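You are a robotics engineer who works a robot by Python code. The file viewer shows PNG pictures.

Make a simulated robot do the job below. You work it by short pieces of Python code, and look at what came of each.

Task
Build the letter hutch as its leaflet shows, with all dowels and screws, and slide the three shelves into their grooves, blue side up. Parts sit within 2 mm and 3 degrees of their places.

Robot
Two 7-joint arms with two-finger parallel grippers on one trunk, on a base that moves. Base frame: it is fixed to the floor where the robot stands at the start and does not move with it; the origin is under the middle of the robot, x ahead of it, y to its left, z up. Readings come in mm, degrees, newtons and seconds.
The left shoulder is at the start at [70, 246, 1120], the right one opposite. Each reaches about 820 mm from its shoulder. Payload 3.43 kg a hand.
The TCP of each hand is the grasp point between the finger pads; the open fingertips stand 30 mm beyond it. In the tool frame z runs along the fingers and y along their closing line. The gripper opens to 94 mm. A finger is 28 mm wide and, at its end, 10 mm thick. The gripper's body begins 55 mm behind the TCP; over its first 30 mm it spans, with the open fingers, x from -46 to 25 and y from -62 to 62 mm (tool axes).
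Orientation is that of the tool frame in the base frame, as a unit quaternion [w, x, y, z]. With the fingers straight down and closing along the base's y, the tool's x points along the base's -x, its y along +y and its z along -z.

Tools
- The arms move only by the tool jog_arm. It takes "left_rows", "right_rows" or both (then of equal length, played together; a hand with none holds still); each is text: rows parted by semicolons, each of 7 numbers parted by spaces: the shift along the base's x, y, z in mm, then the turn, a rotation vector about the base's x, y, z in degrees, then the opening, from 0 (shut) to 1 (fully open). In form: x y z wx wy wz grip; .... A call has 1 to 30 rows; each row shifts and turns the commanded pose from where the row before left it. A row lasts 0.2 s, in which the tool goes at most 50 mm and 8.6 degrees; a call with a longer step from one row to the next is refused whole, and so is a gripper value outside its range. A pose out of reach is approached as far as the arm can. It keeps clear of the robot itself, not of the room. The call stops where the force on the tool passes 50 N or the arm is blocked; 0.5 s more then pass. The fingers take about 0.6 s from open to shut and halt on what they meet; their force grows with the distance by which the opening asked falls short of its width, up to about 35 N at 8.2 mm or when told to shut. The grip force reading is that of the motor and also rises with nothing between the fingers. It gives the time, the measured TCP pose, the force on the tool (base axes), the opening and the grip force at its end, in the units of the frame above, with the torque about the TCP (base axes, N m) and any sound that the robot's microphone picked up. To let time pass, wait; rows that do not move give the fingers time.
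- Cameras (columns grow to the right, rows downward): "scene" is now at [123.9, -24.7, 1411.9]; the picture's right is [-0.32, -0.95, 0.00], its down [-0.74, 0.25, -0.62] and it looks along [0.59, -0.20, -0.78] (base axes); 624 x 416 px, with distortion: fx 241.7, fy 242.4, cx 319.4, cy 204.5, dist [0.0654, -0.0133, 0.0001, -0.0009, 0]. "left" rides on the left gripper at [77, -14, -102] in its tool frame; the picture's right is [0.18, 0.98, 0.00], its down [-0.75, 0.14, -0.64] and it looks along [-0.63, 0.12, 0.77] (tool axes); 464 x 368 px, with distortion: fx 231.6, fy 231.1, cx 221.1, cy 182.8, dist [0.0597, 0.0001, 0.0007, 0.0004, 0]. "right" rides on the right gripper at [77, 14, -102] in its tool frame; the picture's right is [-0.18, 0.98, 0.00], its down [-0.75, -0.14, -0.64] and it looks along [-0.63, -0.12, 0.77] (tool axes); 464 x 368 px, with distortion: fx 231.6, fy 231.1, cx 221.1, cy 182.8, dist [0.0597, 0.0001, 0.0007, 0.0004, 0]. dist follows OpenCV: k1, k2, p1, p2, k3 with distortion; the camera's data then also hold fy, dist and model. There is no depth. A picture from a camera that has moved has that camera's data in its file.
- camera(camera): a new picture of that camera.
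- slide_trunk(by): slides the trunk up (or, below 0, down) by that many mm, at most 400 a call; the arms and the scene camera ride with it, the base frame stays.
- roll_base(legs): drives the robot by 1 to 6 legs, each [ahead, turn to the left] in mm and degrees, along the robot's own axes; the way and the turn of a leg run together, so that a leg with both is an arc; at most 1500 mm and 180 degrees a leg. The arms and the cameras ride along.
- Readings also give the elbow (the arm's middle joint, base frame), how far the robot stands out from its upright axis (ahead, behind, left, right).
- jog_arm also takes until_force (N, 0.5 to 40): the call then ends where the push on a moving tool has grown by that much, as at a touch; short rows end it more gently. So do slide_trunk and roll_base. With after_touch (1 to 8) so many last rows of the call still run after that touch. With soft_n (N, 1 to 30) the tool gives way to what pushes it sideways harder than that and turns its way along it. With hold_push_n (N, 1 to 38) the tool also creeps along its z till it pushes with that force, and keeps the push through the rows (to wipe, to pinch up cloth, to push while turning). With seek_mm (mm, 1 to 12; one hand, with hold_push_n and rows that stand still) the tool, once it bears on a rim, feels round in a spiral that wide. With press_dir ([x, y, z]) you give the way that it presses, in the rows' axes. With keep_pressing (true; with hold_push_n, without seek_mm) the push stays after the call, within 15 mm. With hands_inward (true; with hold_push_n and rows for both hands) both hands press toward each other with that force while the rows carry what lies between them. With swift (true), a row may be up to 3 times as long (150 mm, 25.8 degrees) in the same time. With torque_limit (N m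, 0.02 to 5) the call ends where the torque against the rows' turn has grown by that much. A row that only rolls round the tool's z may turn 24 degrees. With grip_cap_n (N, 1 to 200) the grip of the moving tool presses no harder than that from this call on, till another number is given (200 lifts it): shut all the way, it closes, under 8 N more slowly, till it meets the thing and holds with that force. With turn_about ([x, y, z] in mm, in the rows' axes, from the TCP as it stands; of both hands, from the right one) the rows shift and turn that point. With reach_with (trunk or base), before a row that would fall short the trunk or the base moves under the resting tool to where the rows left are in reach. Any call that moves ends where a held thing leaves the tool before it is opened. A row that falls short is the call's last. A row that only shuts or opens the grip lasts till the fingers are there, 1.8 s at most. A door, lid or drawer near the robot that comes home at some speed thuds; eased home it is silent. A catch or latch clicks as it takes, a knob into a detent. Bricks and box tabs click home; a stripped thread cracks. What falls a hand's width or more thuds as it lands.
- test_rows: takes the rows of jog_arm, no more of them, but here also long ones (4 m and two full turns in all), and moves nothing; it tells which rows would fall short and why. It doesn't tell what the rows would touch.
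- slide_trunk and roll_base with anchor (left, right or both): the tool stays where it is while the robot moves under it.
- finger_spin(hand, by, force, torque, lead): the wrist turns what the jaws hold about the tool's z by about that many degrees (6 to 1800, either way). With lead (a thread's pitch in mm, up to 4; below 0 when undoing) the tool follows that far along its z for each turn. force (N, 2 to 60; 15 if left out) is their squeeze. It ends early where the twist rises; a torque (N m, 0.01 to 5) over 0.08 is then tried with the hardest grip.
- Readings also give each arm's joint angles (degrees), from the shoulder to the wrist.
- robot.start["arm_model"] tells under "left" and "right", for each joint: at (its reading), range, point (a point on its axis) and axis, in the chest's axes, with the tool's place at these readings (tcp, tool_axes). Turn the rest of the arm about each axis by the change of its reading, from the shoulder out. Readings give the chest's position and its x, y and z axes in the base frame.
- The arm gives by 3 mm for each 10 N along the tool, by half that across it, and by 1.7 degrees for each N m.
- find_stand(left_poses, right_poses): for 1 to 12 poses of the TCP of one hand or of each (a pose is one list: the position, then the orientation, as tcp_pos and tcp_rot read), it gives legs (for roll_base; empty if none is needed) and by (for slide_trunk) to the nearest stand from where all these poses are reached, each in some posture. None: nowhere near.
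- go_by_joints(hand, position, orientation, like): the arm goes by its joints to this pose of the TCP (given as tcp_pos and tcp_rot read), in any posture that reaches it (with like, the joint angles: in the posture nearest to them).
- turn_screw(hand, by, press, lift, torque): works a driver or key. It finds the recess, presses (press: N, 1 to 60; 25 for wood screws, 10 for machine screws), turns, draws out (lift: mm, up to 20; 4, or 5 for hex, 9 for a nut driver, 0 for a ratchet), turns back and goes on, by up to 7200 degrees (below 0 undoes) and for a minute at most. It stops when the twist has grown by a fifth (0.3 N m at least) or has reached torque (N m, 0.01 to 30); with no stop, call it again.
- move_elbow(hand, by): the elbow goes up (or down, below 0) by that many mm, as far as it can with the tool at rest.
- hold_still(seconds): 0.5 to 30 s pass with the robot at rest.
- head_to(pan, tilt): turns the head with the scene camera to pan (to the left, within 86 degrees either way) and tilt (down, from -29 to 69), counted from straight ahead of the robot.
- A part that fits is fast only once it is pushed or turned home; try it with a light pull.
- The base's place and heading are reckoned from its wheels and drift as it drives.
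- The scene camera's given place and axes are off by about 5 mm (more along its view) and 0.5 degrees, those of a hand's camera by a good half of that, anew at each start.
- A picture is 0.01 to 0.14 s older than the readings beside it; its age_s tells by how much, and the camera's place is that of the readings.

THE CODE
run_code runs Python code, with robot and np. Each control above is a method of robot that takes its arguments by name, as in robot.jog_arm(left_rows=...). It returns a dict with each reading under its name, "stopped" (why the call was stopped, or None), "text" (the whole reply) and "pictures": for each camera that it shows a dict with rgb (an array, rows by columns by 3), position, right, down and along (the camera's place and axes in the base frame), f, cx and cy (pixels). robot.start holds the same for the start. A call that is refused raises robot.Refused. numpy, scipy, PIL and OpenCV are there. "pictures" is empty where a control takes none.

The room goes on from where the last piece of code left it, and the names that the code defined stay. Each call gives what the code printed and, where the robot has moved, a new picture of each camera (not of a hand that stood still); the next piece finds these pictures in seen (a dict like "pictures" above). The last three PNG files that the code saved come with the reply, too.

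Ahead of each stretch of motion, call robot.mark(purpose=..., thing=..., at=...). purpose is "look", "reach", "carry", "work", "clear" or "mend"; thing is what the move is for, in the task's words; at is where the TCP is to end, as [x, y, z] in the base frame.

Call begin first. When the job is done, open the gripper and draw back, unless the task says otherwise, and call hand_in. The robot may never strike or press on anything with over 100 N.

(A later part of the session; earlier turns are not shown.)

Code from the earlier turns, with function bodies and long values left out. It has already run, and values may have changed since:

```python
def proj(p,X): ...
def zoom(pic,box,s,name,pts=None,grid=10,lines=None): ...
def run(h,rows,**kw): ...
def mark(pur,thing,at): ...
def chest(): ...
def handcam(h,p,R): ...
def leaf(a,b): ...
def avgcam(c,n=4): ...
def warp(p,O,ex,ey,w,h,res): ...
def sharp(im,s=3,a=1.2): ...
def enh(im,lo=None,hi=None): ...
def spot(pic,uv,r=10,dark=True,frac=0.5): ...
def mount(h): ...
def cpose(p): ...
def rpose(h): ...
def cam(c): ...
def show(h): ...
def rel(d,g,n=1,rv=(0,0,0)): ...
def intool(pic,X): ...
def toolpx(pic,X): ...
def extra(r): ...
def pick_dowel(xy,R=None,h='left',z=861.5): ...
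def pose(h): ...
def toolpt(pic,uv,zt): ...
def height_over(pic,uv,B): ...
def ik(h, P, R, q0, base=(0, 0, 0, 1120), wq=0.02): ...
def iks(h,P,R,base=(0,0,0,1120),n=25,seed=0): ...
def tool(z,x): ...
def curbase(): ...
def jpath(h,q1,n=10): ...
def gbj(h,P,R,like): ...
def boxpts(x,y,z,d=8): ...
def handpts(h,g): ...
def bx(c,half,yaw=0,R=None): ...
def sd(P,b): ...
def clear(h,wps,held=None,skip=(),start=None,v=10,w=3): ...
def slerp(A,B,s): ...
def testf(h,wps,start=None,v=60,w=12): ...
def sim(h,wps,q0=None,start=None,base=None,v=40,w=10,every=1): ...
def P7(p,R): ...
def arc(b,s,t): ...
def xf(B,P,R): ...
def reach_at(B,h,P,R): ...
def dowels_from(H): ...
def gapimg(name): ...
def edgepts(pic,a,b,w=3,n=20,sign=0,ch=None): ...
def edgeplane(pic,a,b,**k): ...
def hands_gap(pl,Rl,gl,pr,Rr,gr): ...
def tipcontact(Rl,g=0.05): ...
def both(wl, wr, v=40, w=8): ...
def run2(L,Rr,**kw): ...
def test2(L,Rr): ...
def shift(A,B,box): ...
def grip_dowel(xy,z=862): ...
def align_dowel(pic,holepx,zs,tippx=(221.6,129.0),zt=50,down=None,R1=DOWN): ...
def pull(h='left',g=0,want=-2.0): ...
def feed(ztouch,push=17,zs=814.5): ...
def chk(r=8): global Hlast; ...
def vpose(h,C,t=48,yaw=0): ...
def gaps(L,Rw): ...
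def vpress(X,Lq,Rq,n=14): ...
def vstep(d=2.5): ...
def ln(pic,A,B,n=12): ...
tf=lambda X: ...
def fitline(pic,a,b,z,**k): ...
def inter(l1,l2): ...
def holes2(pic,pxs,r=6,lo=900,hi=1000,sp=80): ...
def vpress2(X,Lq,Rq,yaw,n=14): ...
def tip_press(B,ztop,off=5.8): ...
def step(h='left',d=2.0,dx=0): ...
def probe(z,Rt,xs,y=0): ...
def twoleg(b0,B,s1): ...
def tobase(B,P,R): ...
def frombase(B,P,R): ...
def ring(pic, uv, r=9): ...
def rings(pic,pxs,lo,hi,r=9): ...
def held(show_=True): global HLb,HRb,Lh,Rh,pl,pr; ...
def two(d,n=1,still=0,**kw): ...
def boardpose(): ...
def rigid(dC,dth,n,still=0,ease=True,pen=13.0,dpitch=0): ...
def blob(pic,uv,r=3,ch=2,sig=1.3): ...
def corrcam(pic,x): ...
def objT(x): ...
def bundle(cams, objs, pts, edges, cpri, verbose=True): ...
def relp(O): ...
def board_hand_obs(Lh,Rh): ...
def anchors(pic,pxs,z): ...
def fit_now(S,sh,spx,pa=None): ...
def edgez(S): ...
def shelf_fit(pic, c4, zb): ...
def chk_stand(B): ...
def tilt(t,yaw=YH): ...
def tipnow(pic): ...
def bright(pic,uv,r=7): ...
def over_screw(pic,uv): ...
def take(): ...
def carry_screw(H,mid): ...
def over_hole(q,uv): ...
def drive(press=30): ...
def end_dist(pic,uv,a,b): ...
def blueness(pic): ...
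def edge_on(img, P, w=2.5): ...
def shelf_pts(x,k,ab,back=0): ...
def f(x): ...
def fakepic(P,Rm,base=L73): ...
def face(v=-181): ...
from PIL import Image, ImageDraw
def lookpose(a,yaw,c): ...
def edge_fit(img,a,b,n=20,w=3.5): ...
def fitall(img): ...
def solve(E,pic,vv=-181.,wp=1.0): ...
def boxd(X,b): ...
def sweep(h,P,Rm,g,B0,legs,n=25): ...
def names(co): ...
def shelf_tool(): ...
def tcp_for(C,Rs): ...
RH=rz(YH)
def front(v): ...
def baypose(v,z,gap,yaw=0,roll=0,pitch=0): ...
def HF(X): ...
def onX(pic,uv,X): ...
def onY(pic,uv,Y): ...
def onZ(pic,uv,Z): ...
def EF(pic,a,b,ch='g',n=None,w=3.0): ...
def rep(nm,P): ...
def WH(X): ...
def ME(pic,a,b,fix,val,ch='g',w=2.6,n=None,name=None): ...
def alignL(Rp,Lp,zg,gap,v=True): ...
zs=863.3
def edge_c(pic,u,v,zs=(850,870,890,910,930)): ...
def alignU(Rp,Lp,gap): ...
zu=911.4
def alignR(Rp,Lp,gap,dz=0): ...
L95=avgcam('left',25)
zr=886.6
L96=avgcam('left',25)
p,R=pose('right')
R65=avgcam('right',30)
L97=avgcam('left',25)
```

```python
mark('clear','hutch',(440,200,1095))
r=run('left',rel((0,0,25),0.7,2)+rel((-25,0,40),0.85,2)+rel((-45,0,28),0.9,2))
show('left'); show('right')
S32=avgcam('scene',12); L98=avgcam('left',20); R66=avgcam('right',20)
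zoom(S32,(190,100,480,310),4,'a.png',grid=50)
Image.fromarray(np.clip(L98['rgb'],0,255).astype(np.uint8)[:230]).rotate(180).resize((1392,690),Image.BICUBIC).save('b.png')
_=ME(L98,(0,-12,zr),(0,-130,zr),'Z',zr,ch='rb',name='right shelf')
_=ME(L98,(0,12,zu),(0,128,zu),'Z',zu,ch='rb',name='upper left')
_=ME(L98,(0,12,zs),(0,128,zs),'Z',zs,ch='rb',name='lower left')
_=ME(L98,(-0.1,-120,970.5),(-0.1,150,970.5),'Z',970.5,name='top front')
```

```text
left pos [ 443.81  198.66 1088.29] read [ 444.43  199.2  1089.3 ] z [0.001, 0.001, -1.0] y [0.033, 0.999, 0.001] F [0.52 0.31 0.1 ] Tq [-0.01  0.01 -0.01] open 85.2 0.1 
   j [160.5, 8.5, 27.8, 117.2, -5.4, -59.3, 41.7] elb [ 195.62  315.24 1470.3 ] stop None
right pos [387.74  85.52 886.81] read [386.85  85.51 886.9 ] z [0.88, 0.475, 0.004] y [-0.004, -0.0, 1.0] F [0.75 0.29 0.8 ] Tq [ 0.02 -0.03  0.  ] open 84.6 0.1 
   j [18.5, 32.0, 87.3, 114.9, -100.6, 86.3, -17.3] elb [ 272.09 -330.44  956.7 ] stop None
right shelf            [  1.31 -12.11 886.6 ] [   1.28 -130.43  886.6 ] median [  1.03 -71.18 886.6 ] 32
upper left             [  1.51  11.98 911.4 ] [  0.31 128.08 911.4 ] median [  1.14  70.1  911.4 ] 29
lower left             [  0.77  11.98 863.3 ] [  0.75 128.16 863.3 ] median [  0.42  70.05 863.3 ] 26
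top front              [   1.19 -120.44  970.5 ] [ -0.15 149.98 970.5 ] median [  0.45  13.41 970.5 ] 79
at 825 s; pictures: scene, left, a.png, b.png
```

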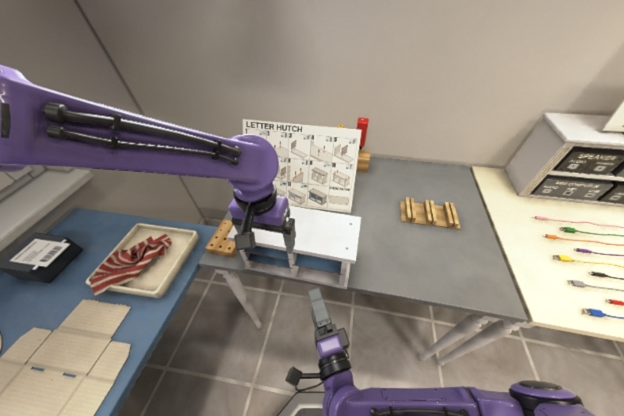

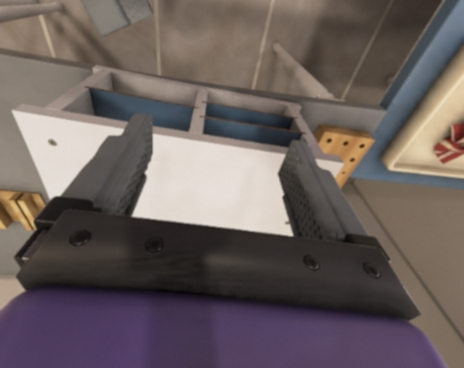

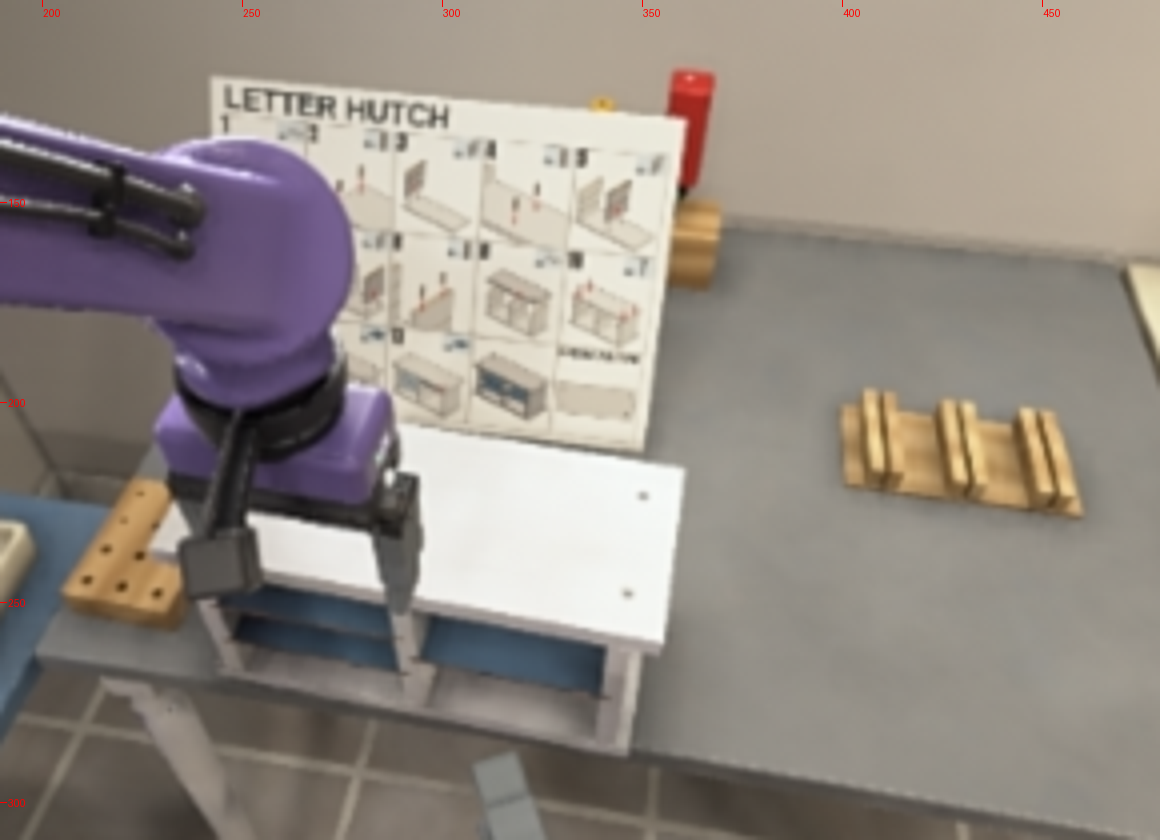

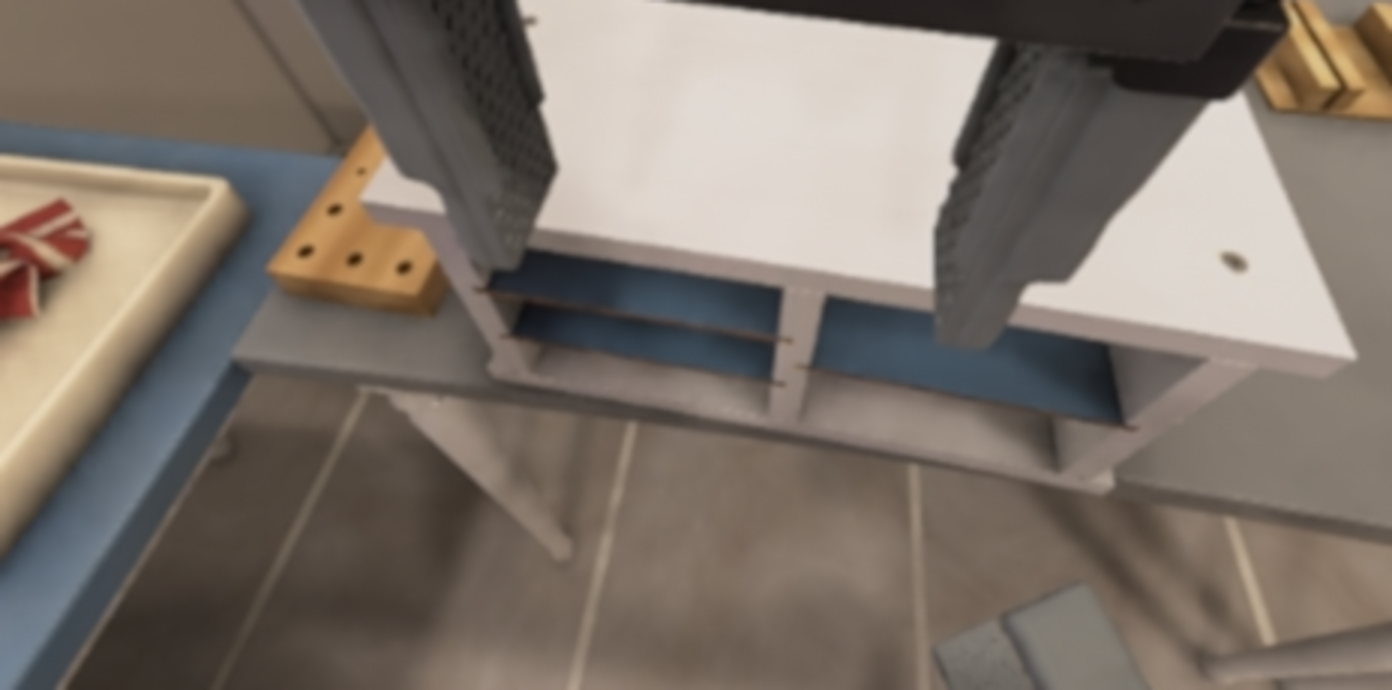

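Request:
hand_in()

```text
Handed in.
```

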